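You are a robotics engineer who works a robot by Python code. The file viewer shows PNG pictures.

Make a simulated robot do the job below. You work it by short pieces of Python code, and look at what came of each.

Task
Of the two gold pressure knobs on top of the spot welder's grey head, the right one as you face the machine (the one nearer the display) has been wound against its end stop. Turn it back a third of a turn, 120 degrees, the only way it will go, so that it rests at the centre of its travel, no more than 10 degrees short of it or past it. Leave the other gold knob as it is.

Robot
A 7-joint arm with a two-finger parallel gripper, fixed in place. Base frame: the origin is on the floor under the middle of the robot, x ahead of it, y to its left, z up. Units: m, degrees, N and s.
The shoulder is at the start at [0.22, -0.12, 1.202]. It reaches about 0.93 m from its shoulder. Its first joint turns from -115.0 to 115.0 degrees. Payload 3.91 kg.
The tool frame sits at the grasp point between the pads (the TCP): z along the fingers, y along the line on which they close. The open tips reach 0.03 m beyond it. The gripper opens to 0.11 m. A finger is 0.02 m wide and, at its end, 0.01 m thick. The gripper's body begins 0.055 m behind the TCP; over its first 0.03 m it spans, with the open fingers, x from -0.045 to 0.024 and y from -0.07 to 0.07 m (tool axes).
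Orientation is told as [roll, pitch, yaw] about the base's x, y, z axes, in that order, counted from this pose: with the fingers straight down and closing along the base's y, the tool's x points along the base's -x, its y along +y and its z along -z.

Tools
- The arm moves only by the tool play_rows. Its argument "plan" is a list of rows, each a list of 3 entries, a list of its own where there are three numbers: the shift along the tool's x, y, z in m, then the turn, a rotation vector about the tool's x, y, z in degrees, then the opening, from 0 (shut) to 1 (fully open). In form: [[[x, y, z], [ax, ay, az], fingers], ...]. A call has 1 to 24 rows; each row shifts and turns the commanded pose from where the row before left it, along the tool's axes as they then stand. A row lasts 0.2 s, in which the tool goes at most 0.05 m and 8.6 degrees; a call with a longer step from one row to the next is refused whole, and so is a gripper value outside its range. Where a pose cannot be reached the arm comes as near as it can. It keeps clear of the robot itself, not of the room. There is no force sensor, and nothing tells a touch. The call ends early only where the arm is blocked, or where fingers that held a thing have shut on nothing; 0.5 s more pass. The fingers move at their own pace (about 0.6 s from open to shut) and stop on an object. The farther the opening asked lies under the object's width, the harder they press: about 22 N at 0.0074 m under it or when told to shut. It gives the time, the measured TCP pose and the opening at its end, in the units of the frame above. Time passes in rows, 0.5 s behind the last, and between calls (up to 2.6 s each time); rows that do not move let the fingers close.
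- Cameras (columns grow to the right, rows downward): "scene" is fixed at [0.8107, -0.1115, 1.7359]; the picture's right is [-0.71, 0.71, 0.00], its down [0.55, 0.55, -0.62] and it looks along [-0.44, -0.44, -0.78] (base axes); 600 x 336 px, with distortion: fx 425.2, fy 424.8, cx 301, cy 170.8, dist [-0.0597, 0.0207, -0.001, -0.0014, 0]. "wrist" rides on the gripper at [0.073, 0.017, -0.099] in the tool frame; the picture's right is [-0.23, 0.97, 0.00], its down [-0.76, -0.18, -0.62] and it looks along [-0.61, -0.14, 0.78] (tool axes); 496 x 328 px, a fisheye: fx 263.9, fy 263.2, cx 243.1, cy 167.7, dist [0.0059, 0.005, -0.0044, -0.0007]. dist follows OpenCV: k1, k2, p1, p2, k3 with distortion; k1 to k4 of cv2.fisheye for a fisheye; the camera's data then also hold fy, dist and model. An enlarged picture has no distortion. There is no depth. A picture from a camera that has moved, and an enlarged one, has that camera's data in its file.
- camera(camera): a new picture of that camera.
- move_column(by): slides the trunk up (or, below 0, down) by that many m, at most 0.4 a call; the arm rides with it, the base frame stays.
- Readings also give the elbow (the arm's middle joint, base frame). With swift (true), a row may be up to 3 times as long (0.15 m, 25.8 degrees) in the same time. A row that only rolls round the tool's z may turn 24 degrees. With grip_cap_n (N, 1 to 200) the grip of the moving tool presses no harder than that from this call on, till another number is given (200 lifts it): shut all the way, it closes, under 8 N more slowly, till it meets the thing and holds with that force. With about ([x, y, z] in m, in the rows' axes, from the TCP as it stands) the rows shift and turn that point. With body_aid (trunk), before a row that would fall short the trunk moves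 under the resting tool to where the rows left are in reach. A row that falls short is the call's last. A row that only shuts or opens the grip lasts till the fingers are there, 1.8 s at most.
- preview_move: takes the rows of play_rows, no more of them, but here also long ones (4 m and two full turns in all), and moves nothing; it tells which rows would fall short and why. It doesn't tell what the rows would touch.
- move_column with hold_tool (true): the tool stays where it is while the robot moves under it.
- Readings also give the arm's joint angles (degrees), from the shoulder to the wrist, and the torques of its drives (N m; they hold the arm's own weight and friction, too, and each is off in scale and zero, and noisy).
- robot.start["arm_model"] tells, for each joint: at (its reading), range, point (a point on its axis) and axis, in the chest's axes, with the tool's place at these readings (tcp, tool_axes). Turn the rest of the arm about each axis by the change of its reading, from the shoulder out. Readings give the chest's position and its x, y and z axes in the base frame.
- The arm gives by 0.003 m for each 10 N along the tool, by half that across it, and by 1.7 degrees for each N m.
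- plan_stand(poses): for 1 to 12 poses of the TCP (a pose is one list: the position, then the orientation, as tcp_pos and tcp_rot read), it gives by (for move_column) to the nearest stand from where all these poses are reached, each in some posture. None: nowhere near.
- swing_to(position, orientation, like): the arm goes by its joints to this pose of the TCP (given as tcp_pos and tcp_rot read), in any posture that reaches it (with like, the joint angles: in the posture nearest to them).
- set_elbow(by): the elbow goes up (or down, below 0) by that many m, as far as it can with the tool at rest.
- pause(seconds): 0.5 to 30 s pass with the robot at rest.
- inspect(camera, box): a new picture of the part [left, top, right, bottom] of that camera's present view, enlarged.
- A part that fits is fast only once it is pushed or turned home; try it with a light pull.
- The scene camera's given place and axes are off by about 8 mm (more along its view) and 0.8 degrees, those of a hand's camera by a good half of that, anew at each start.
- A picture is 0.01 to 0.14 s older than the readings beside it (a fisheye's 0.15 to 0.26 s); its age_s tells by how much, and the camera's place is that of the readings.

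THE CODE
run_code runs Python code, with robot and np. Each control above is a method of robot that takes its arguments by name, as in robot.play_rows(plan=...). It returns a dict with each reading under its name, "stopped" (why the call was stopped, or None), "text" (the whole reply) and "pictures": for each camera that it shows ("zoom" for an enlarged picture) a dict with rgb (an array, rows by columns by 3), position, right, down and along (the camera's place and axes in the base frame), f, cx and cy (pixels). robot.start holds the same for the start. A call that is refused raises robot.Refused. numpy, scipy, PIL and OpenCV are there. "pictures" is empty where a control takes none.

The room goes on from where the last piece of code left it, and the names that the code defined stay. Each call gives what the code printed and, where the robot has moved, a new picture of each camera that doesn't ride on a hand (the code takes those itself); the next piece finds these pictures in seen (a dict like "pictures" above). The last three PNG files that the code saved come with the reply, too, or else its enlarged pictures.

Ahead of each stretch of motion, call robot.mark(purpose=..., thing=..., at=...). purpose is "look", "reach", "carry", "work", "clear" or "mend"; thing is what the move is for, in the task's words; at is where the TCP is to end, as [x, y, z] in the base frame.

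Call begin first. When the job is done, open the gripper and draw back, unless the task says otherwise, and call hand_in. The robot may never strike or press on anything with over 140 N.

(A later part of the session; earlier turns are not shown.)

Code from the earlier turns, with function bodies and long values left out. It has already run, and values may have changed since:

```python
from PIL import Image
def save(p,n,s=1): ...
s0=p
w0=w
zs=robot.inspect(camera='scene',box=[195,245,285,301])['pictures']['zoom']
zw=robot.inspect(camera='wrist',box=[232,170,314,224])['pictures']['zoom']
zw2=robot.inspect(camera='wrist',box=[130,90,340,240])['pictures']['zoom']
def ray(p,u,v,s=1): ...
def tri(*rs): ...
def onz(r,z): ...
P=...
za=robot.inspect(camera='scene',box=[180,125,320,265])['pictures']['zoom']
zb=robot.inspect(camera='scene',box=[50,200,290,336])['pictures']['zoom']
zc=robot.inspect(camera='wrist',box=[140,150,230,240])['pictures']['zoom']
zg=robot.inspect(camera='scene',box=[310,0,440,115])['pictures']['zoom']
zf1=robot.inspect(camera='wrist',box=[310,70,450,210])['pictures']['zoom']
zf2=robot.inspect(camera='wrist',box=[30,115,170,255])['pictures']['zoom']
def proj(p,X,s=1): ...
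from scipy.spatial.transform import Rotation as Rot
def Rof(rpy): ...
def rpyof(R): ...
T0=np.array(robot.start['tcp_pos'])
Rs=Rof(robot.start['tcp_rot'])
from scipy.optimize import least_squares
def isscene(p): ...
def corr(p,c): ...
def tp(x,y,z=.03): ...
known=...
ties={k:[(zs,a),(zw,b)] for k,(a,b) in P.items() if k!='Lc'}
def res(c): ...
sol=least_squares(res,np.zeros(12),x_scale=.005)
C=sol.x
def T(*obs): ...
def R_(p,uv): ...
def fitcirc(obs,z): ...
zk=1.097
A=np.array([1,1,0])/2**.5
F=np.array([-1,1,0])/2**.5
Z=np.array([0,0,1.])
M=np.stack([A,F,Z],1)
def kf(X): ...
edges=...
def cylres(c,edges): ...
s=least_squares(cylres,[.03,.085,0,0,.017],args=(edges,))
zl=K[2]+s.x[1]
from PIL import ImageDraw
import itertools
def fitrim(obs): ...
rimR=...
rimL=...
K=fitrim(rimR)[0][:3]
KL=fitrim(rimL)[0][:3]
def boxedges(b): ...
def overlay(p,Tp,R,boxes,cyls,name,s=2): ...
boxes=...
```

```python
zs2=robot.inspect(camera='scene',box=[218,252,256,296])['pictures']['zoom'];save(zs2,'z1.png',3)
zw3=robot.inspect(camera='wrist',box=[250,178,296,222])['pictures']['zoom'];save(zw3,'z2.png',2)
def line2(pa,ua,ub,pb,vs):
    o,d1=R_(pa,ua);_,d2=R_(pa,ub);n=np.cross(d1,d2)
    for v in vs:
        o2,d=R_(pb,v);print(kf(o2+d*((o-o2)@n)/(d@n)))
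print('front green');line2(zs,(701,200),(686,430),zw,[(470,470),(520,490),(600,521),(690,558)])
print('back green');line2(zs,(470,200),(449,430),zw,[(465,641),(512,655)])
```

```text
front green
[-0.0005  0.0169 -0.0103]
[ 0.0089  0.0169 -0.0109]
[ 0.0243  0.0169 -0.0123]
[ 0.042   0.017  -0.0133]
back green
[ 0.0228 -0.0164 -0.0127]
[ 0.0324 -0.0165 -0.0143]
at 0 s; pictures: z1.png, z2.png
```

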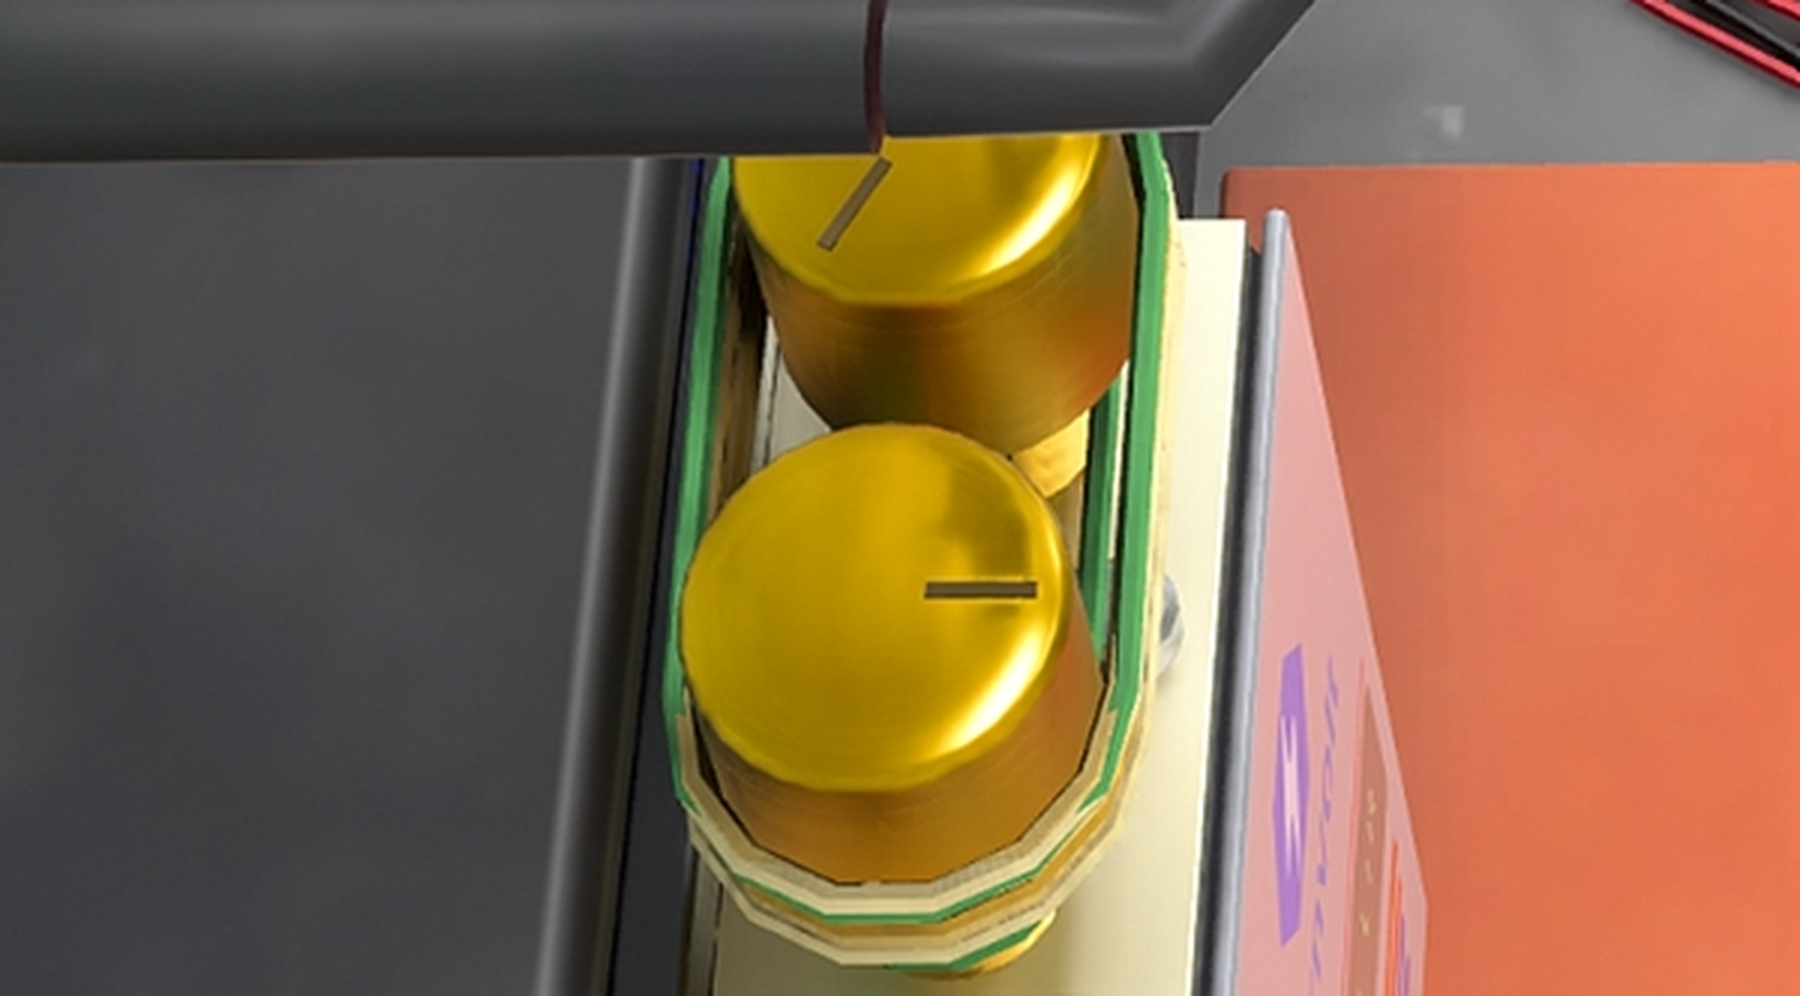

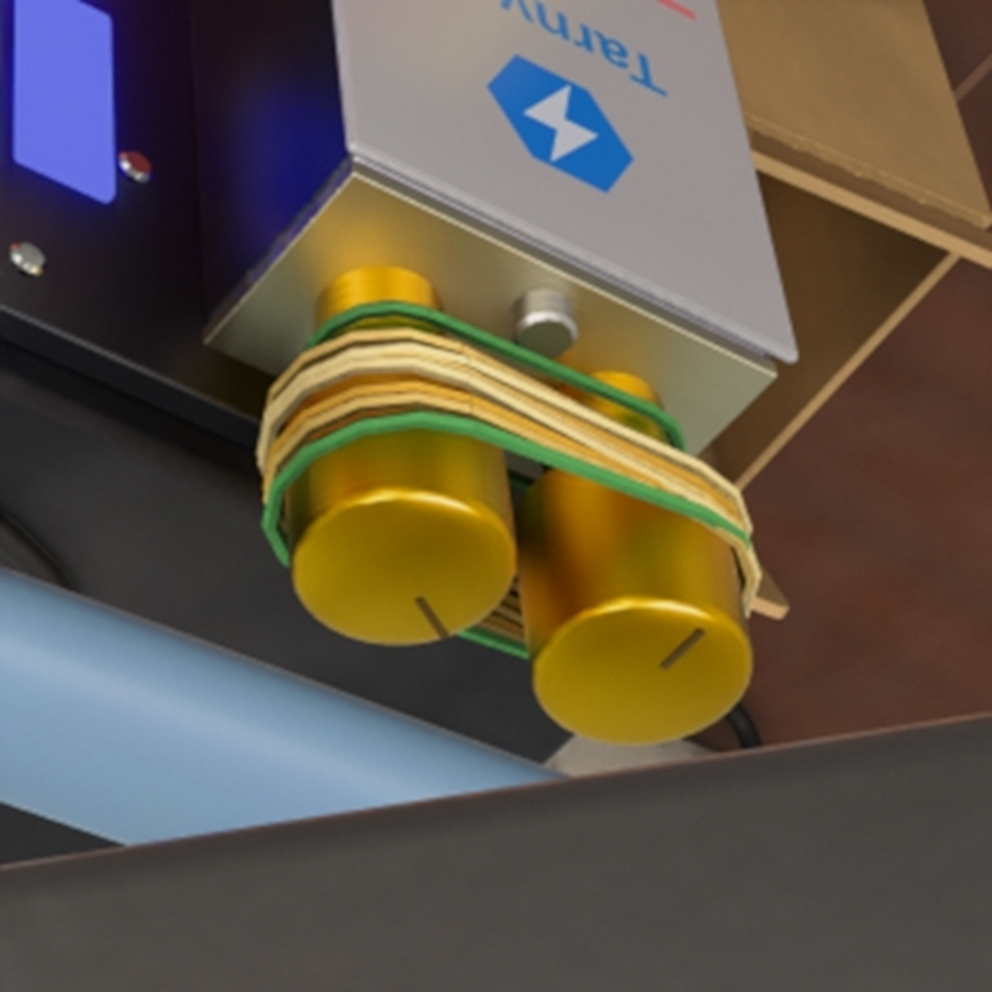

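```python
for z in(.3,.45,.6):
    print(z,'stool',[onz(R_(w0,u),z)[:2] for u in[(610,40),(705,110),(690,155)]],'bin',[onz(R_(s0,u),z)[:2] for u in[(885,435),(720,497)]])
print('table front',[kf(onz(R_(s0,u),.79)) for u in[(677,368),(703,665)]])
print('plate',[onz(R_(s0,u),1.08) for u in[(930,425),(1090,537),(1020,322)]])
am=robot.start['arm_model'];AT=np.array(am['at']);RG=np.array(am['range']);PT=np.array(am['point']);AX=np.array(am['axis'])
def fk(q,chest):
    Rr=np.eye(3);t=np.zeros(3);pts=[];axs=[]
    for i in range(7):
        pts.append(Rr@PT[i]+t+chest);axs.append(Rr@AX[i])
        Ri=Rot.from_rotvec(AX[i]*np.radians(q[i]-AT[i])).as_matrix()
        t=t+Rr@(PT[i]-Ri@PT[i]);Rr=Rr@Ri
    return Rr@np.array(am['tcp'])+t+chest,Rr@np.array(am['tool_axes']).T,np.array(pts),np.array(axs)
def pose(psi,e=2,back=0,t=.004,z0=.0035):
    ps,er=np.radians([psi,e]);h=np.cos(ps)*A-np.sin(ps)*F
    z=np.cos(er)*h-np.sin(er)*Z;y=np.cross(Z,h);x=np.cross(y,z)
    return K+Z*z0-z*(.03-t+back),np.stack([x,y,z],1)
def ik(Tp,R,q0,chest):
    def r(q):
        p,Rr,_,_=fk(q,chest);return np.r_[(p-Tp)*1000,Rot.from_matrix(Rr@R.T).as_rotvec()*300,q[2]*.01]
    s=least_squares(r,q0,bounds=(RG[:,0],RG[:,1]));return s.x,s.cost
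for dz in(-.2,-.3,-.4):
    ch=np.array(robot.start['chest position'])+[0,0,dz];q=np.array([50,0,0,110,-90,45,0.])
    for ps,b in[(55,.05),(55,0),(30,0),(15,0),(0,0)]:
        q,c=ik(*pose(ps,back=b),q,ch);_,_,pts,axs=fk(q,ch);print(dz,ps,b,q.round(0),round(c,3),'forearm',M.T@-axs[4],'wrist',kf(pts[5]))
```

```text
0.3 stool [array([ 0.4731, -0.1727]), array([0.6572, 0.0218]), array([ 0.7612, -0.0218])] bin [array([-0.2403, -0.3724]), array([ 0.0983, -0.5209])]
0.45 stool [array([ 0.4504, -0.2026]), array([ 0.6098, -0.0342]), array([ 0.6998, -0.072 ])] bin [array([-0.1306, -0.3458]), array([ 0.1725, -0.4788])]
0.6 stool [array([ 0.4277, -0.2325]), array([ 0.5624, -0.0902]), array([ 0.6384, -0.1222])] bin [array([-0.0209, -0.3193]), array([ 0.2468, -0.4367])]
table front [array([-0.3865,  0.2093, -0.3052]), array([ 0.0253,  0.2135, -0.3052])]
plate [array([ 0.2916, -0.2102,  1.08  ]), array([ 0.2958, -0.0508,  1.08  ]), array([ 0.1163, -0.2096,  1.08  ])]
-0.2 55 0.05 [ 60.   8.  -0. 140. -56. -68.  26.] 0.0 forearm [0.1381 0.5142 0.8465] wrist [-0.1611  0.23    0.0133]
-0.2 55 0 [ 54.  12.   0. 134. -50. -64.  25.] 0.0 forearm [0.0823 0.5492 0.8317] wrist [-0.1325  0.1891  0.0115]
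-0.2 30 0 [ 61.  22.   0. 118. -81. -80.  39.] 0.0 forearm [0.1777 0.6162 0.7673] wrist [-0.2     0.1154  0.0116]
-0.2 15 0 [ 62.  29.   0. 106. -93. -90.  45.] 0.0 forearm [0.2059 0.6786 0.7051] wrist [-0.223   0.0597  0.0116]
-0.2 0 0 [  61.   36.    0.   93. -102. -101.   50.] 0.0 forearm [0.2132 0.7513 0.6246] wrist [-0.2309 -0.0001  0.0116]
-0.3 55 0.05 [ 60.  -4.  -0. 132. -65. -58.  46.] 0.0 forearm [0.2053 0.7642 0.6114] wrist [-0.1611  0.23    0.0133]
-0.3 55 0 [ 54.   1.   0. 126. -59. -53.  43.] 0.0 forearm [0.1175 0.7842 0.6093] wrist [-0.1325  0.1891  0.0116]
-0.3 30 0 [ 61.  13.   0. 111. -84. -77.  55.] 0.0 forearm [0.2292 0.7948 0.562 ] wrist [-0.2     0.1154  0.0116]
-0.3 15 0 [ 62.  21.   0.  99. -93. -91.  60.] 0.0 forearm [0.2507 0.8262 0.5046] wrist [-0.223   0.0597  0.0116]
-0.3 0 0 [  61.   29.    0.   86.  -99. -103.   64.] 0.0 forearm [0.2473 0.8712 0.4241] wrist [-0.2309 -0.      0.0116]
-0.4 55 0.05 [ 60. -10.  -0. 119. -77. -52.  67.] 0.0 forearm [0.2448 0.9116 0.3302] wrist [-0.1611  0.23    0.0133]
-0.4 55 0 [ 54.  -5.   0. 115. -73. -46.  64.] 0.0 forearm [0.1394 0.9307 0.3383] wrist [-0.1325  0.1891  0.0116]
-0.4 30 0 [ 61.   8.  -0. 100. -88. -76.  72.] 0.0 forearm [0.2636 0.9142 0.308 ] wrist [-0.1999  0.1154  0.0116]
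-0.4 15 0 [ 62.  17.   0.  88. -92. -91.  75.] 0.0 forearm [0.2808 0.9252 0.2553] wrist [-0.223   0.0597  0.0116]
-0.4 0 0 [  61.   26.    0.   74.  -95. -105.   79.] 0.0 forearm [0.269  0.9478 0.1714] wrist [-0.2309 -0.      0.0116]
at 0 s; pictures: none, as the robot has not moved
```

```python
robot.mark(purpose='reach',thing='right gold pressure knob',at=[float(T0[0]),float(T0[1]),float(T0[2]-.38)])
r1=robot.move_column(by=-.38);print(r1['text'])
w1=robot.camera(camera='wrist')['pictures']['wrist'];save(w1,'w.png',2)
zg1=robot.inspect(camera='scene',box=[290,90,430,240])['pictures']['zoom'];save(zg1,'z1.png',2)
```

```text
clock: 5.3
tcp_pos: [0.3679, -0.4165, 0.9478]
tcp_rot: [0.0, 0.1, -0.1]
width: 0.1101
joint angles: [63.8, -6.5, 0.3, 111.7, 0.0, 74.8, -63.5]
joint torques: [0.15, -6.3, -0.23, -7.81, -0.09, -0.16, 0.04]
elbow: [0.2177, -0.1164, 1.2048]
trunk travel left (down, up): [-0.397, 0.593]
chest position: [0.2198, -0.0011, 0.8227]
chest axes: [[1.0, 0.0, -0.0005], [0.0, 1.0, 0.0008], [0.0005, -0.0008, 1.0]]
at 5 s; pictures: scene, w.png, z1.png
```

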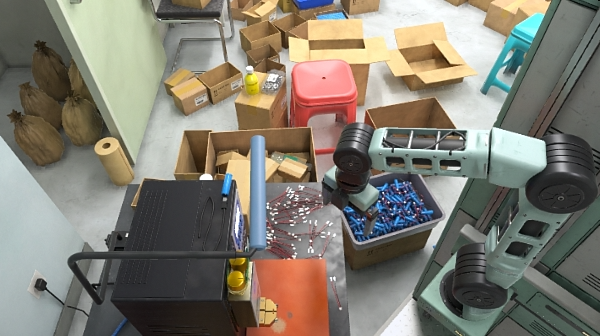

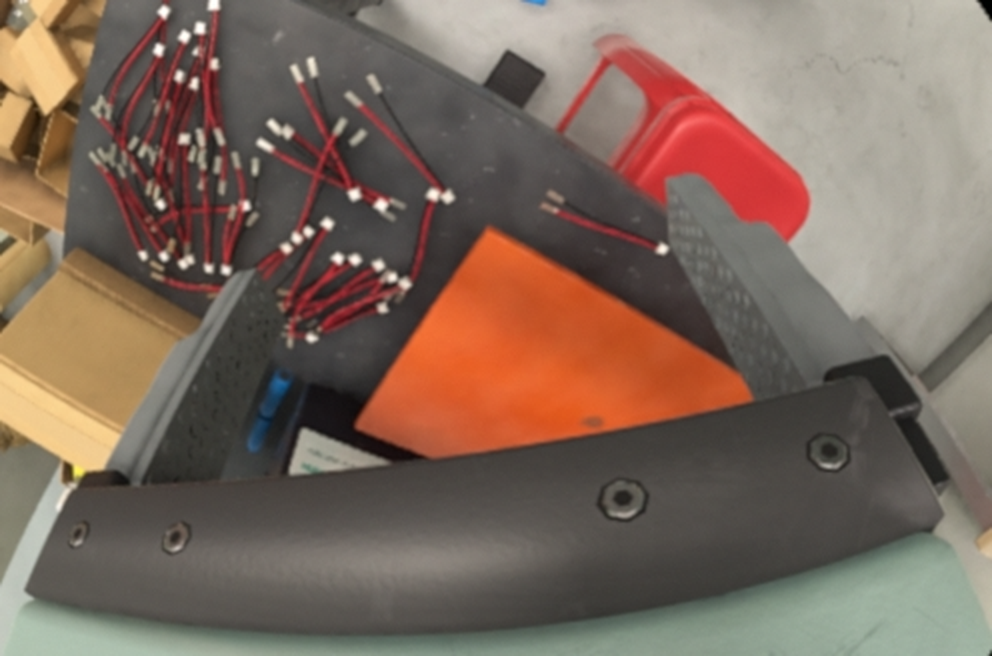

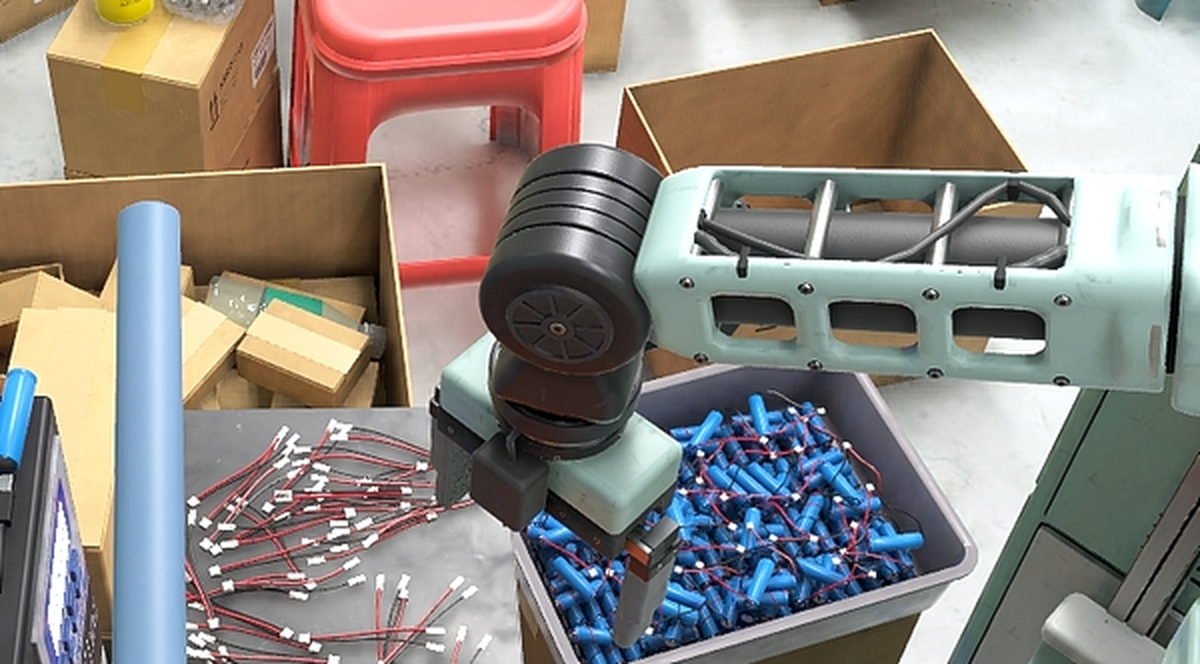

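```python
T1=np.array(r1['tcp_pos']);R1=Rof(r1['tcp_rot'])
p_,Rr,pts,axs=fk(np.array(r1['joint angles']),np.array(r1['chest position']));print(p_-T1)
W=T1-R1[:,2]*.205;ax=axs[5]
for h in(.035,.04,.045): print(h,proj(corr(zg1,C),W+ax*h,2))
print('cam',proj(corr(zg1,C),w1['position'],2),proj(corr(zg,C),w0['position'],2))
for uv in[(480,290),(525,170)]:
    o,d=R_(zg1,uv);n=np.cross(d,ax);n/=np.linalg.norm(n);print('radius',abs((W-o)@n))
for uv in[(700,168),(700,365)]:
    o,d=R_(zg1,uv);n=np.cross(d,axs[4]);n/=np.linalg.norm(n);print('forearm',abs((W-o)@n))
zt_s=robot.inspect(camera='scene',box=[270,205,350,315])['pictures']['zoom'];save(zt_s,'z1.png',2)
zt_w=robot.inspect(camera='wrist',box=[160,60,345,225])['pictures']['zoom'];save(zt_w,'z2.png',2)
overlay(zg1,T1,R1,[[(-.024,.024),(-.055,.055),(-.105,-.055)],[(-.045,-.024),(-.017,.017),(-.1,-.062)],[(-.01,.01),(.055,.065),(-.055,.03)],[(-.01,.01),(-.065,-.055),(-.055,.03)]],[(.035,-.135)],'z3.png')
```

```text
[-0.0009  0.0002  0.002 ]
0.035 [[561.1008 326.1778]]
0.04 [[558.1307 335.1868]]
0.045 [[555.1369 344.2674]]
cam [[684.8618 349.7587]] [[829.0397  -6.8341]]
radius 0.035945851881144936
radius 0.03577354196814904
forearm 0.04142060130433136
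forearm 0.038318987883689155
at 5 s; pictures: z1.png, z2.png, z3.png
```

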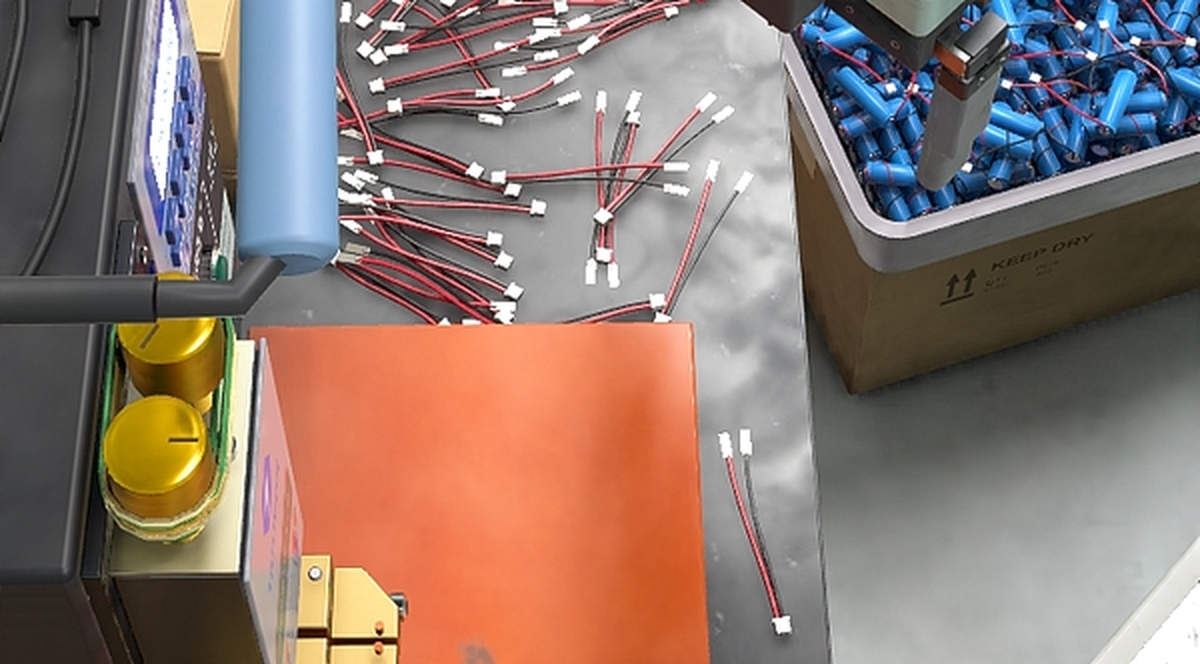

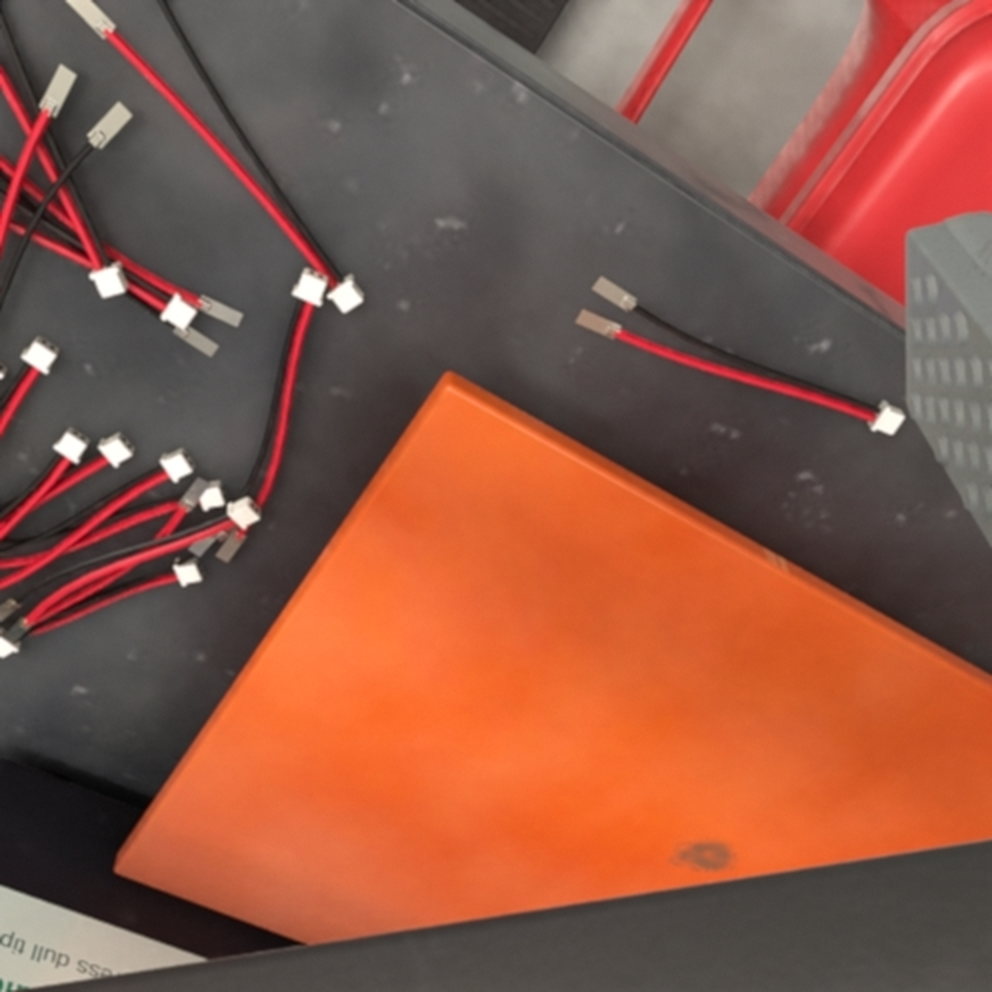

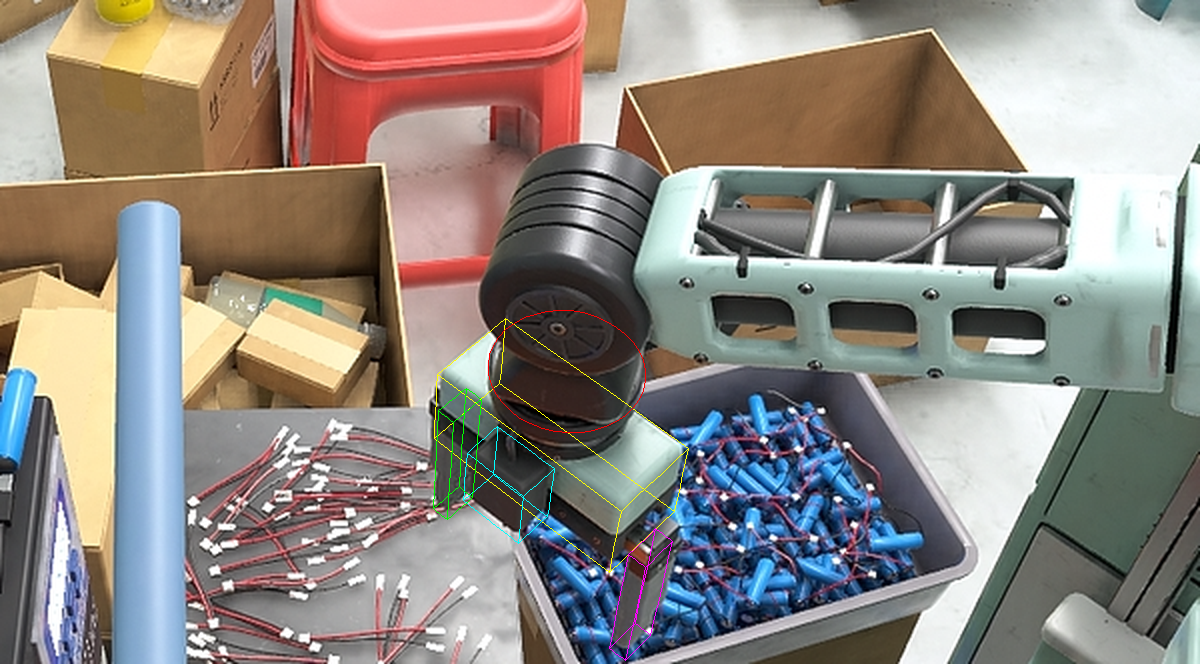

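```python
ties.update(c1=[(zt_s,(782,624)),(zt_w,(887,419)),(w0,(574,104))],c2=[(zt_s,(657,300)),(zt_w,(311,288))],c3=[(zt_s,(602,216)),(zt_w,(107,281))],c4=[(zt_s,(603,255)),(zt_w,(178,313))],c5=[(zt_s,(538,208)),(zt_w,(40,356))],spot=[(zt_w,(706,856)),(zw2,(666,205)),(zb,(1179,548))])
ties['orange1']=[(zt_s,(692,324)),(zt_w,(448,380)),(w0,(485,86))]
ties['orange2'].append((zt_w,(116,871)))
known.append((zg1,(559,329),W+ax*.037))
def refit():
    global C,K,KL
    sol=least_squares(res,C,x_scale=.005,loss='soft_l1',f_scale=2);C=sol.x
    print(C[:3],np.degrees(C[3:6]),C[6:9],np.degrees(C[9:]),sol.cost,np.linalg.norm(sol.fun[:3*len(known)].reshape(-1,3),axis=1)*.7)
    a=fitrim(rimR)[0];b=fitrim(rimL)[0];K=a[:3];KL=b[:3];print(a,b)
    for k,o in ties.items(): X,e=T(*o);print(k,kf(X),e)
refit()
def rows(Ta,Ra,poses,ops):
    out=[]
    for (Tb,Rb),o in zip(poses,ops):
        out.append([[float(v) for v in Ra.T@(Tb-Ta)],[float(v) for v in Rot.from_matrix(Ra.T@Rb).as_rotvec(degrees=True)],float(o)]);Ta,Ra=Tb,Rb
    return out
Tg,Rg=pose(57,e=4,back=.045)
Wg=Tg-Rg[:,2]*.205;rv=Rot.from_matrix(R1.T@Rg).as_rotvec()
ss=np.cumsum([.4,.8]+[1]*9+[.8,.5,.3]);ss/=ss[-1]
ps=[]
for s_ in ss:
    Rr=R1@Rot.from_rotvec(rv*s_).as_matrix();Ww=W+(Wg-W)*np.array([s_**3,s_,s_]);ps.append((Ww+Rr[:,2]*.205,Rr))
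ops=1+(.04/.11-1)*np.minimum(1,ss*1.5)
plan=rows(T1,R1,ps,ops)
for (t_,R_r),o in zip(ps,ops): print(kf(t_+R_r[:,2]*.03),round(o,2))
print(robot.preview_move(plan=plan)['text'])
```

```text
[-0.0029 -0.0076  0.005 ] [ 0.322  -0.1058  0.453 ] [ 0.0067 -0.0002  0.0108] [0.0435 0.3193 0.2523] 12.822760393519372 [0.1341 1.2552 1.0992 0.363  0.513  0.7233 0.5684 0.4769]
[ 0.6487 -0.4307  1.0941  0.014 ] [ 0.6752 -0.404   1.094   0.014 ]
Lmark_in [0.0375 0.0042 0.002 ] [0.0, 0.0]
Lmark_out [0.0376 0.0121 0.0021] [0.0, 0.0]
Rmark_in [ 0.0035 -0.002   0.0019] [0.0001, 0.0001]
Rmark_out [ 0.0103 -0.0058  0.0019] [0.0001, 0.0001]
head FR [-0.0166  0.0187 -0.048 ] [0.0, 0.0]
head FL [ 0.0544  0.0187 -0.0483] [0.0001, 0.0001]
orange1 [-0.1512  0.1641 -0.3023] [0.0007, 0.0004, 0.001]
orange2 [-0.1503 -0.0164 -0.3016] [0.0002, 0.0004, 0.0005]
wback [-0.1896 -0.2113 -0.0331] [0.0004, 0.0004]
c1 [-0.0406  0.1972 -0.3411] [0.0002, 0.0006, 0.0008]
c2 [-0.1803  0.1524 -0.3377] [0.0001, 0.0001]
c3 [-0.221   0.1296 -0.3372] [0.0001, 0.0001]
c4 [-0.2036  0.1296 -0.3403] [0.0001, 0.0001]
c5 [-0.2274  0.1016 -0.341 ] [0.0, 0.0]
spot [-0.011   0.0783 -0.2996] [0.0003, 0.0005, 0.0003]
[-0.18    0.2003 -0.1773] 0.97
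[-0.1631  0.1836 -0.1773] 0.9
[-0.1427  0.163  -0.174 ] 0.82
[-0.1231  0.1428 -0.1669] 0.74
[-0.1048  0.1235 -0.1564] 0.66
[-0.0878  0.1054 -0.1426] 0.58
[-0.0724  0.0888 -0.1258] 0.5
[-0.0588  0.0739 -0.1063] 0.42
[-0.0472  0.0611 -0.0846] 0.36
[-0.0375  0.0504 -0.0609] 0.36
[-0.03    0.0422 -0.0357] 0.36
[-0.0254  0.0374 -0.0149] 0.36
[-0.0233  0.0353 -0.0016] 0.36
[-0.0223  0.0343  0.0064] 0.36
every row is in reach
at 5 s; pictures: scene
```

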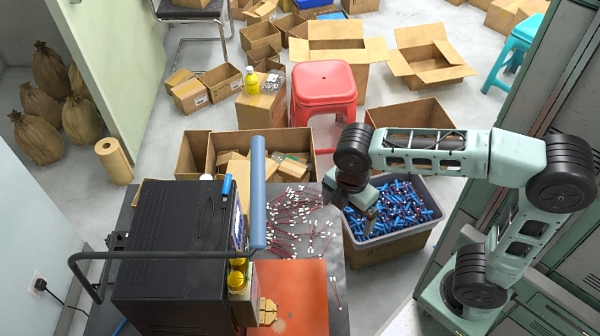

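```python
robot.mark(purpose='reach',thing='right gold pressure knob',at=[float(v) for v in Tg])
r2=robot.play_rows(plan=plan);print(r2['text']);print(Tg,rpyof(Rg))
Tc,Rc=Tg,Rg
T2=np.array(r2['tcp_pos']);R2=Rof(r2['tcp_rot']);print('rot err',Rot.from_matrix(Rg.T@R2).as_rotvec(degrees=True))
w2=robot.camera(camera='wrist')['pictures']['wrist'];save(w2,'w.png',2)
zs_2=robot.inspect(camera='scene',box=[215,235,305,295])['pictures']['zoom'];save(zs_2,'z1.png',2)
zw_2=robot.inspect(camera='wrist',box=[165,80,305,220])['pictures']['zoom'];save(zw_2,'z2.png',2)
```

```text
clock: 9.2
tcp_pos: [0.5785, -0.4147, 1.104]
tcp_rot: [-1.7, -86.0, -10.3]
width: 0.0401
joint angles: [50.9, -10.6, -6.0, 121.5, 104.2, 46.2, -115.7]
joint torques: [0.16, -6.33, -0.3, -8.82, 0.64, 0.28, 0.04]
elbow: [0.1967, -0.0946, 1.2062]
joints allow a turn about the tool's z of: [290.0, -50.0]
trunk travel left (down, up): [-0.397, 0.593]
chest position: [0.2199, -0.0013, 0.8226]
chest axes: [[1.0, 0.0, -0.0005], [0.0, 1.0, 0.0007], [0.0005, -0.0007, 1.0]]
[ 0.5794 -0.416   1.1026] [ -0. -86. -12.]
rot err [ 0.0041 -0.0018 -0.1186]
at 9 s; pictures: scene, w.png, z1.png, z2.png
```

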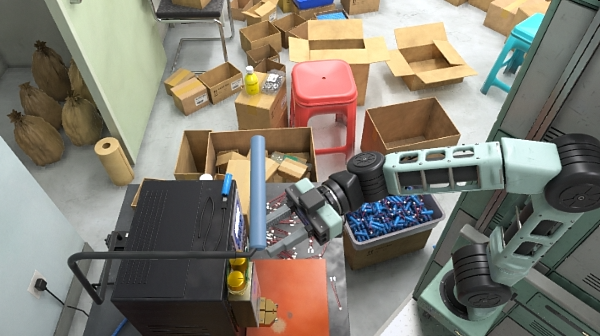

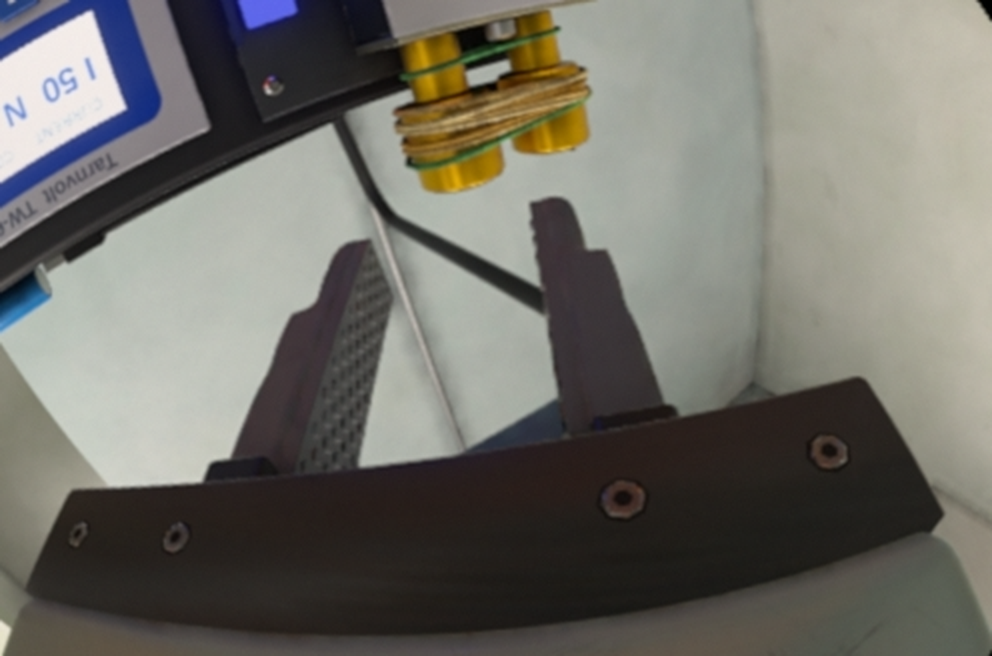

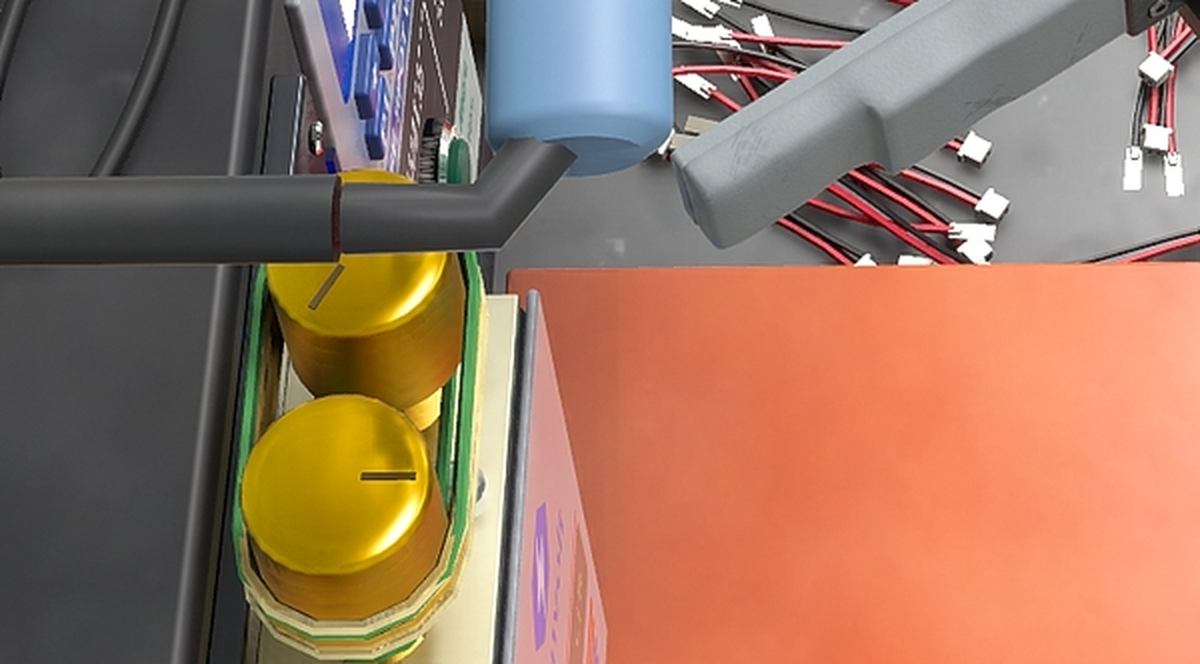

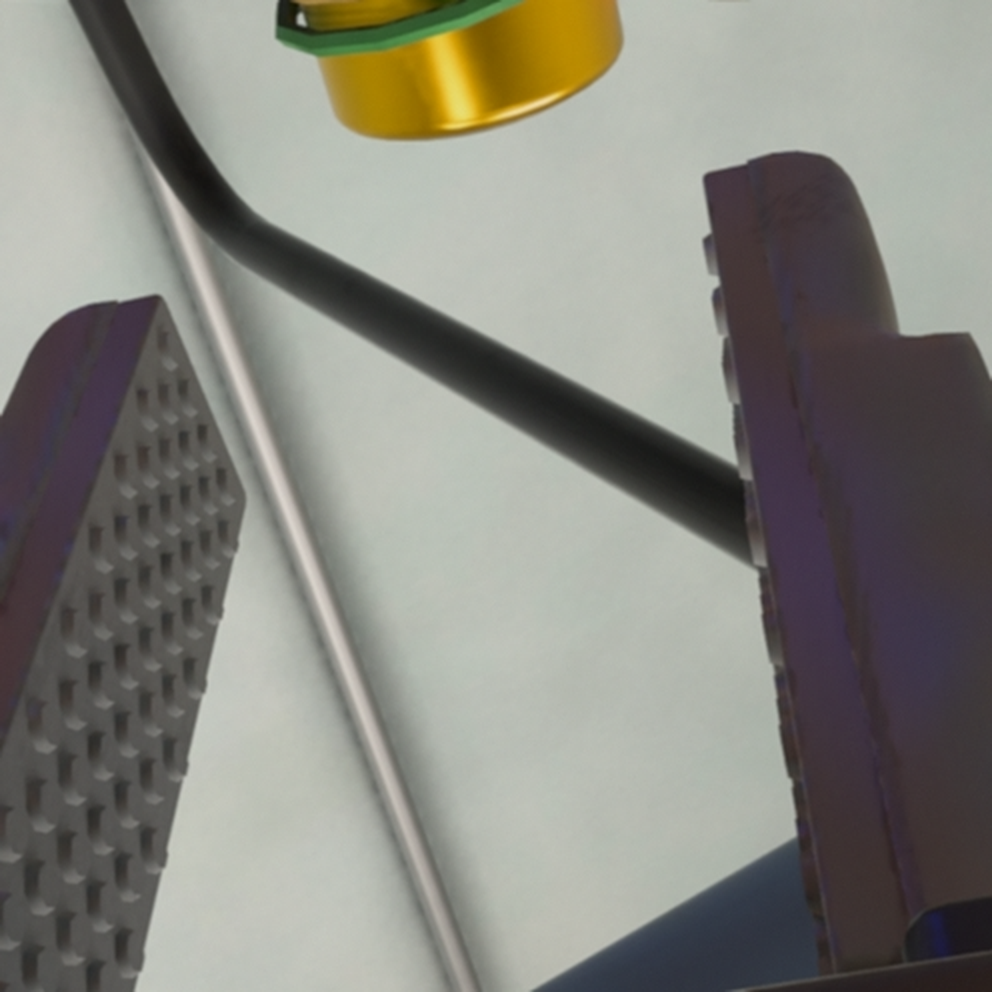

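```python
zk2=robot.inspect(camera='wrist',box=[170,0,305,110])['pictures']['zoom'];save(zk2,'z1.png',2)
zh2=robot.inspect(camera='scene',box=[255,150,395,260])['pictures']['zoom']
def gboxes(w): return [[(-.024,.024),(-.055,.055),(-.105,-.055)],[(-.045,-.024),(-.017,.017),(-.1,-.062)],[(-.01,.01),(w/2,w/2+.01),(-.055,.03)],[(-.01,.01),(-w/2-.01,-w/2),(-.055,.03)],[(.06,.1),(-.003,.037),(-.125,-.09)]]
overlay(zh2,T2,R2,gboxes(.04),[],'z2.png')
zl2=robot.inspect(camera='wrist',box=[0,0,170,170])['pictures']['zoom'];save(zl2,'z3.png',2)
for x,y in[(.01,.02),(.01,-.02),(-.01,-.02),(-.01,.02)]:
    X=T2+R2@[x,y,.03];print(x,y,proj(corr(zw_2,C),X,2),proj(corr(zs_2,C),X,2))
for k in('head FR','head FL'):print(proj(corr(zk2,C),T(*ties[k])[0],2))
print(R2.T@(w2['position']-T2),Rs.T@(w0['position']-T0))
```

```text
0.01 0.02 [[712.9245 200.7425]] [[669.6991 222.161 ]]
0.01 -0.02 [[193.7853 313.7035]] [[542.0061  31.6645]]
-0.01 -0.02 [[278.8574 523.4771]] [[522.4747 -28.5803]]
-0.01 0.02 [[756.2927 428.5337]] [[652.5156 164.4824]]
[[232.2934 305.259 ]]
[[941.3499  94.6593]]
[ 0.0746  0.0158 -0.0979] [ 0.0719  0.0166 -0.0976]
at 9 s; pictures: z1.png, z2.png, z3.png
```

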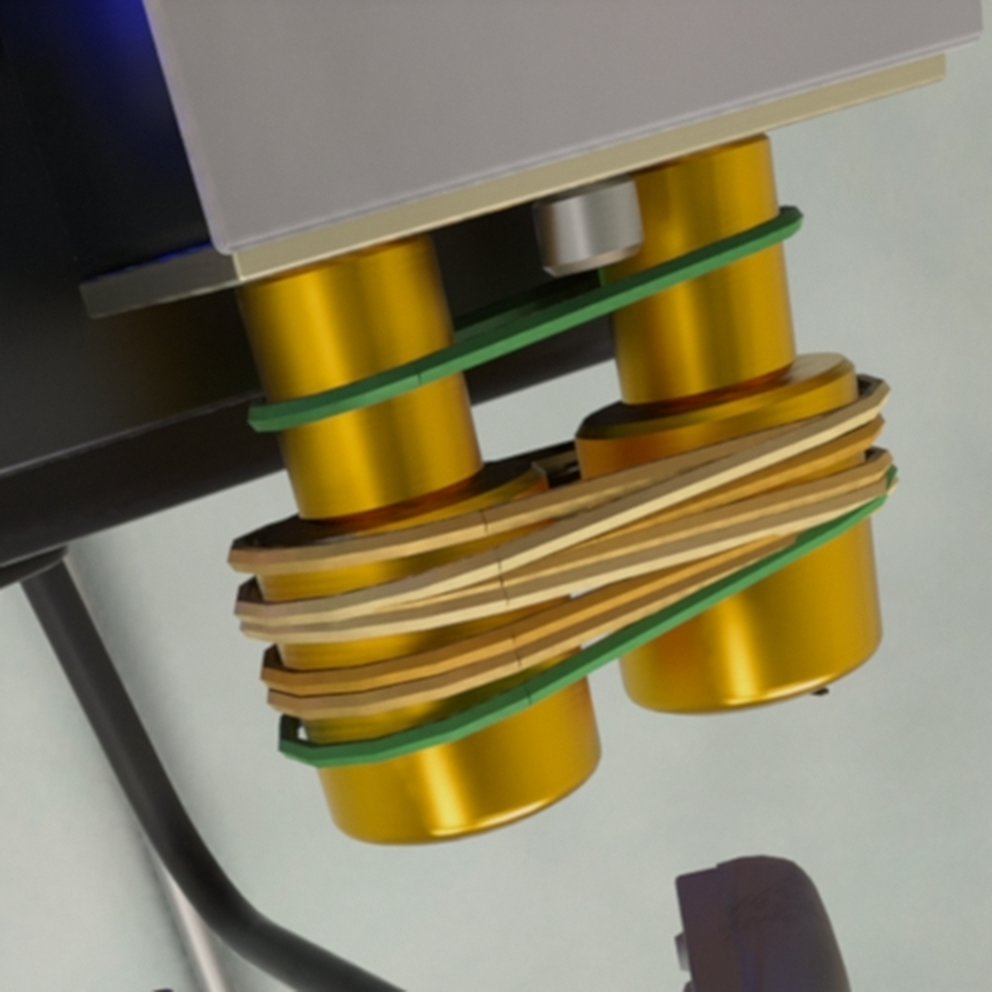

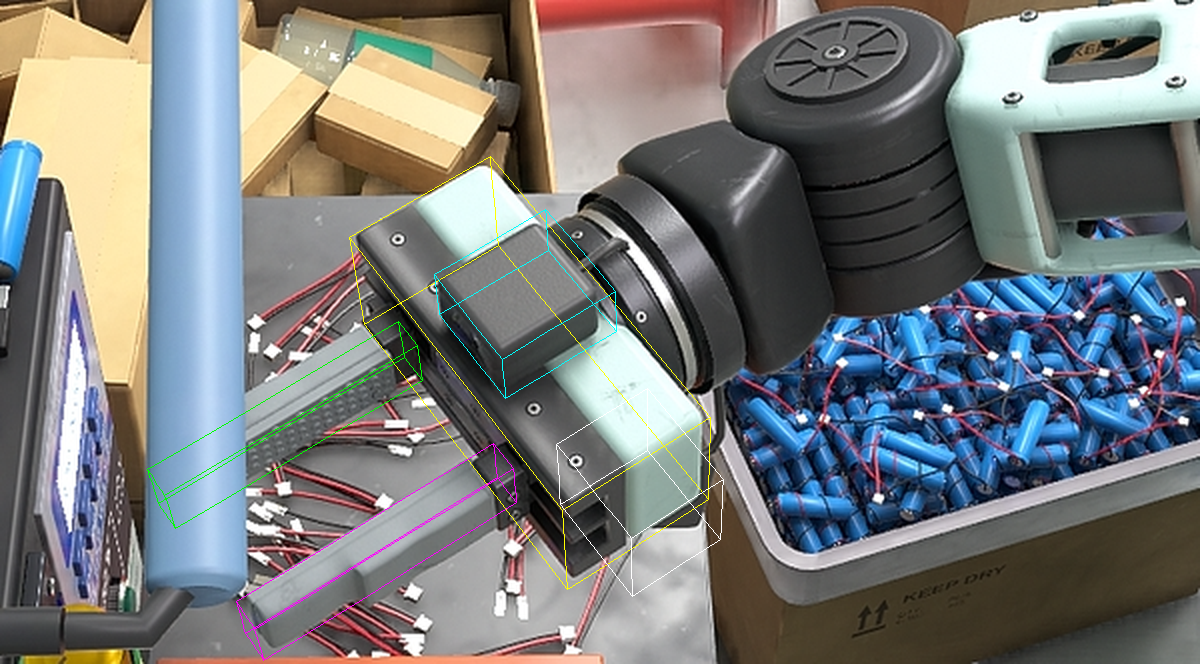

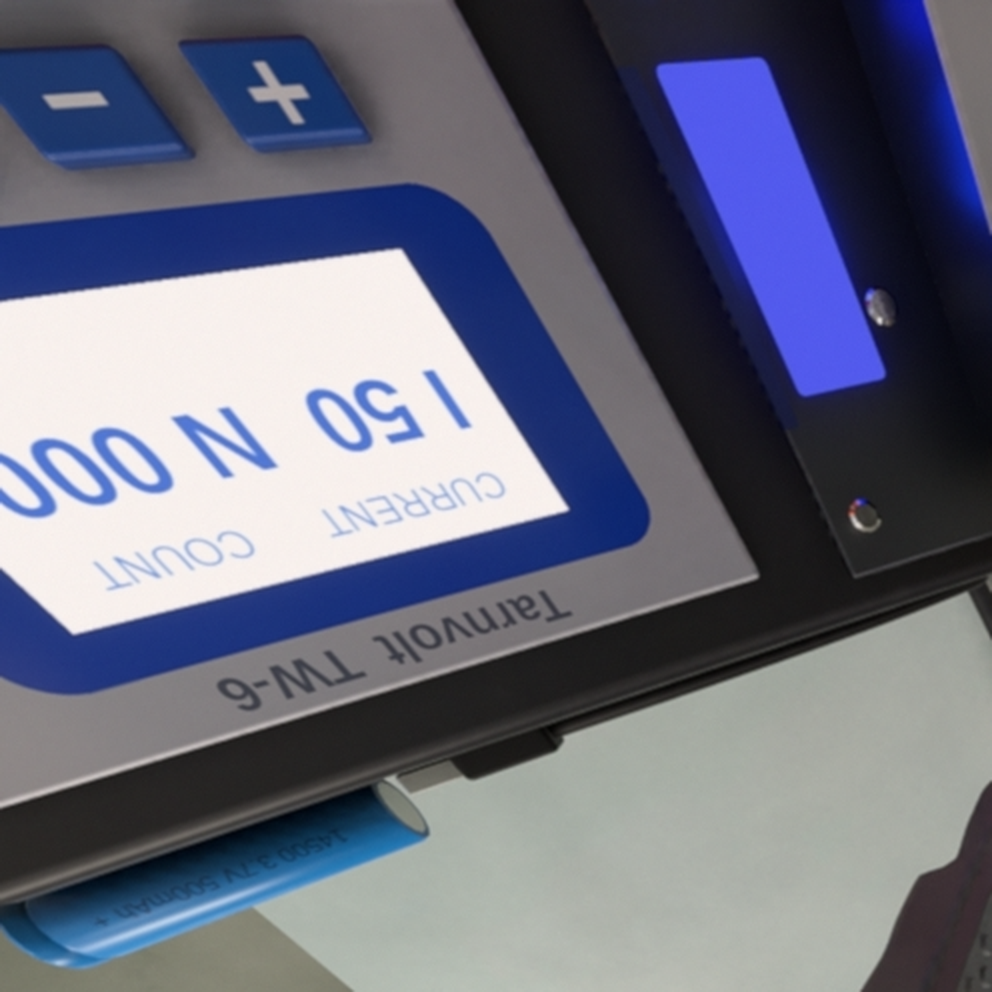

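```python
CO=np.array([.0732,.017,-.099])
T0=w0['position']-Rs@CO;T1=w1['position']-R1@CO;T2=w2['position']-R2@CO
print(T0,T1,T2,Tg)
fing=[(zg,(364,434),T0,Rs,(-1,-1,.055)),(zg,(406,405),T0,Rs,(1,-1,.055)),(zg,(675,616),T0,Rs,(-1,1,.055)),
(zf1,(131,280),T0,Rs,(1,1,.055)),(zf1,(131,452),T0,Rs,(-1,1,.055)),(zf2,(768,213),T0,Rs,(1,-1,.055)),(zf2,(853,345),T0,Rs,(-1,-1,.055)),
(zw_2,(704,175),T2,R2,(1,1,.02)),(zw_2,(161,296),T2,R2,(1,-1,.02)),(zw_2,(246,497),T2,R2,(-1,-1,.02)),(zs_2,(671,153),T2,R2,(-1,1,.02))]
ax2=fk(np.array(r2['joint angles']),np.array(r2['chest position']))[3][5];ax2*=np.sign(ax2[2])
hubs=[(zg1,(559,329),T1-R1[:,2]*.205,ax),(zh2,(836,51),T2-R2[:,2]*.205,ax2)]
ties['head FR']=ties['head FR'][:2]+[(zk2,(242,281))];ties['head FL']=ties['head FL'][:2]+[(zk2,(945,77))]
ties['head BR']=[(zw,(247,398)),(zk2,(89,318))]
ties['Lmark_out']=ties['Lmark_out'][:2]+[(zk2,(824,693))]
ties['screw1']=[(zw,(98,329)),(zl2,(865,516))];ties['screw2']=[(zw,(188,252)),(zl2,(880,307))]
ties['panelTL']=[(zw2,(474,575)),(zl2,(758,577)),(zs_2,(288,3))]
ties['lcdTL']=[(zw2,(435,528)),(zl2,(569,510)),(zc,(881,235))];ties['lcdTR']=[(zc,(571,94)),(zl2,(74,634))]
ties['plus']=[(zc,(893,68)),(zl2,(279,92))]
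# screws on the hand, seen by the scene camera at two poses
hs=[[(zg,(376,179),T0,Rs),(zh2,(398,239),T2,R2)],[(zg,(596,295),T0,Rs),(zh2,(533,409),T2,R2)],[(zg,(665,330),T0,Rs),(zh2,(576,461),T2,R2),(zt_s,(897,44),T1,R1)]]
def res2(c):
    r=[]
    for p,uv,Tp,R,(sx,sy,h) in fing:
        X=Tp+R@[sx*(.01+c[12]),sy*(h+c[13]),.03+c[14]]
        o,d=ray(corr(p,c),*uv,2);r+=list(np.cross(X-o,d)/(0.0007 if isscene(p) else .0003))
    for p,uv,Ww,a in hubs:
        o,d=ray(corr(p,c),*uv,2);r+=list(np.cross(Ww+a*(.037+c[15])-o,d)/.001)
    for obs in hs:
        rs=[]
        for p,uv,Tp,R in obs: o,d=ray(corr(p,c),*uv,2);rs.append((R.T@(o-Tp),R.T@d))
        X,_=tri(*rs)
        for o,d in rs:r+=list(np.cross(X-o,d)/.0006)
    for k,obs in ties.items():
        rs=[ray(corr(p,c),*uv,2) for p,uv in obs];X,_=tri(*rs)
        for (o,d),(p,uv) in zip(rs,obs):
            sg=np.hypot(np.linalg.norm(X-o)/p['f']*1.0,0.0003)
            r+=list(np.cross(X-o,d)/sg)
    r+=list(c/np.array([.006,.006,.01,.009,.009,.009,.005,.005,.007,.005,.005,.005,.0007,.0007,.001,.004]))
    return np.array(r)
sol=least_squares(res2,np.r_[C[:12],0,0,0,0],x_scale=.005,loss='soft_l1',f_scale=2);C=sol.x
print(C[:3],np.degrees(C[3:6]),C[6:9],np.degrees(C[9:12]),C[12:],sol.cost,np.linalg.norm(sol.fun[:60].reshape(-1,3),axis=1))
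a=fitrim(rimR)[0];b=fitrim(rimL)[0];K=a[:3];KL=b[:3];print(a,b)
for k,o in ties.items(): X,e=T(*o);print(k,kf(X),e)
for nm,c0,uvs in[('R',K,[(323,790),(596,715),(296,500),(477,440)]),('L',KL,[(621,665),(879,600)])]:
    for uv in uvs:
        o,d=R_(zk2,uv);n=np.cross(d,Z);n/=np.linalg.norm(n);print(nm,(c0-o)@n)
def oncyl(r,c0,rad):
    o,d=r;q=(o-c0)[:2];dd=d[:2];a=dd@dd;b=q@dd;D=b*b-a*(q@q-rad**2);return o+d*(-b-np.sqrt(max(D,0)))/a
for uv in[(281,752),(330,768),(400,760),(470,735),(530,706),(590,672)]: print('band top',kf(oncyl(R_(zk2,uv),K,.017)))
print('knob top',kf(oncyl(R_(zk2,(460,840)),K,.0125)))
```

```text
[ 0.369  -0.418   1.3271] [ 0.3683 -0.418   0.9478] [ 0.5792 -0.4161  1.1026] [ 0.5794 -0.416   1.1026]
[-0.0043 -0.0053  0.0007] [ 0.3663 -0.1698  0.5058] [0.0067 0.0002 0.0108] [-0.1758  0.3617  0.262 ] [-0.0004  0.0009 -0.0007  0.0034] 11.95289058000631 [0.4851 1.1059 0.834  0.571  0.0956 0.8799 0.7906 0.2151 0.4978 0.3514
 0.5731 0.5052 0.4601 0.0398 0.0398 0.0964 0.0964 0.4732 0.3324 0.7687]
[ 0.6524 -0.4309  1.0937  0.014 ] [ 0.6791 -0.404   1.0937  0.0141]
Lmark_in [0.0377 0.0043 0.0021] [0.0, 0.0]
Lmark_out [0.0379 0.0122 0.0021] [0.0001, 0.0001, 0.0001]
Rmark_in [ 0.0035 -0.002   0.0019] [0.0, 0.0]
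Rmark_out [ 0.0103 -0.0058  0.0019] [0.0001, 0.0001]
head FR [-0.0167  0.0188 -0.048 ] [0.0001, 0.0001, 0.0001]
head FL [ 0.0548  0.0189 -0.0481] [0.0001, 0.0002, 0.0002]
orange1 [-0.1519  0.1645 -0.3038] [0.0005, 0.0005, 0.001]
orange2 [-0.1509 -0.0169 -0.3021] [0.0001, 0.0003, 0.0002]
wback [-0.1906 -0.2124 -0.0329] [0.0003, 0.0003]
c1 [-0.0407  0.1979 -0.3422] [0.0004, 0.0003, 0.0005]
c2 [-0.1815  0.1527 -0.3398] [0.0002, 0.0002]
c3 [-0.2225  0.1297 -0.3394] [0.0, 0.0]
c4 [-0.205   0.1298 -0.3423] [0.0001, 0.0001]
c5 [-0.2289  0.1015 -0.343 ] [0.0, 0.0]
spot [-0.0108  0.0784 -0.3   ] [0.0003, 0.0004, 0.0004]
head BR [-0.017  -0.0172 -0.0479] [0.0, 0.0]
screw1 [-0.0461 -0.0168 -0.0477] [0.0001, 0.0001]
screw2 [-0.0283 -0.0167 -0.0777] [0.0001, 0.0001]
panelTL [-0.0689 -0.023  -0.043 ] [0.0004, 0.0002, 0.0003]
lcdTL [-0.0906 -0.0208 -0.06  ] [0.0005, 0.0003, 0.0002]
lcdTR [-0.1539 -0.0209 -0.06  ] [0.0001, 0.0001]
plus [-0.0928 -0.0187 -0.1093] [0.0, 0.0]
R -0.014219844972241321
R 0.014758308062358708
R -0.00868249988878087
R 0.009102324833838589
L -0.014015640465466585
L 0.014644624628951492
band top [-0.0161 -0.0059 -0.0085]
band top [-0.0161  0.0056 -0.0084]
band top [-0.0118  0.0123 -0.0085]
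band top [-0.0059  0.0159 -0.0093]
band top [ 0.0003  0.017  -0.0099]
band top [ 0.0088  0.0145 -0.01  ]
knob top [-0.007   0.0103  0.0014]
at 9 s; pictures: none, as the robot has not moved
```

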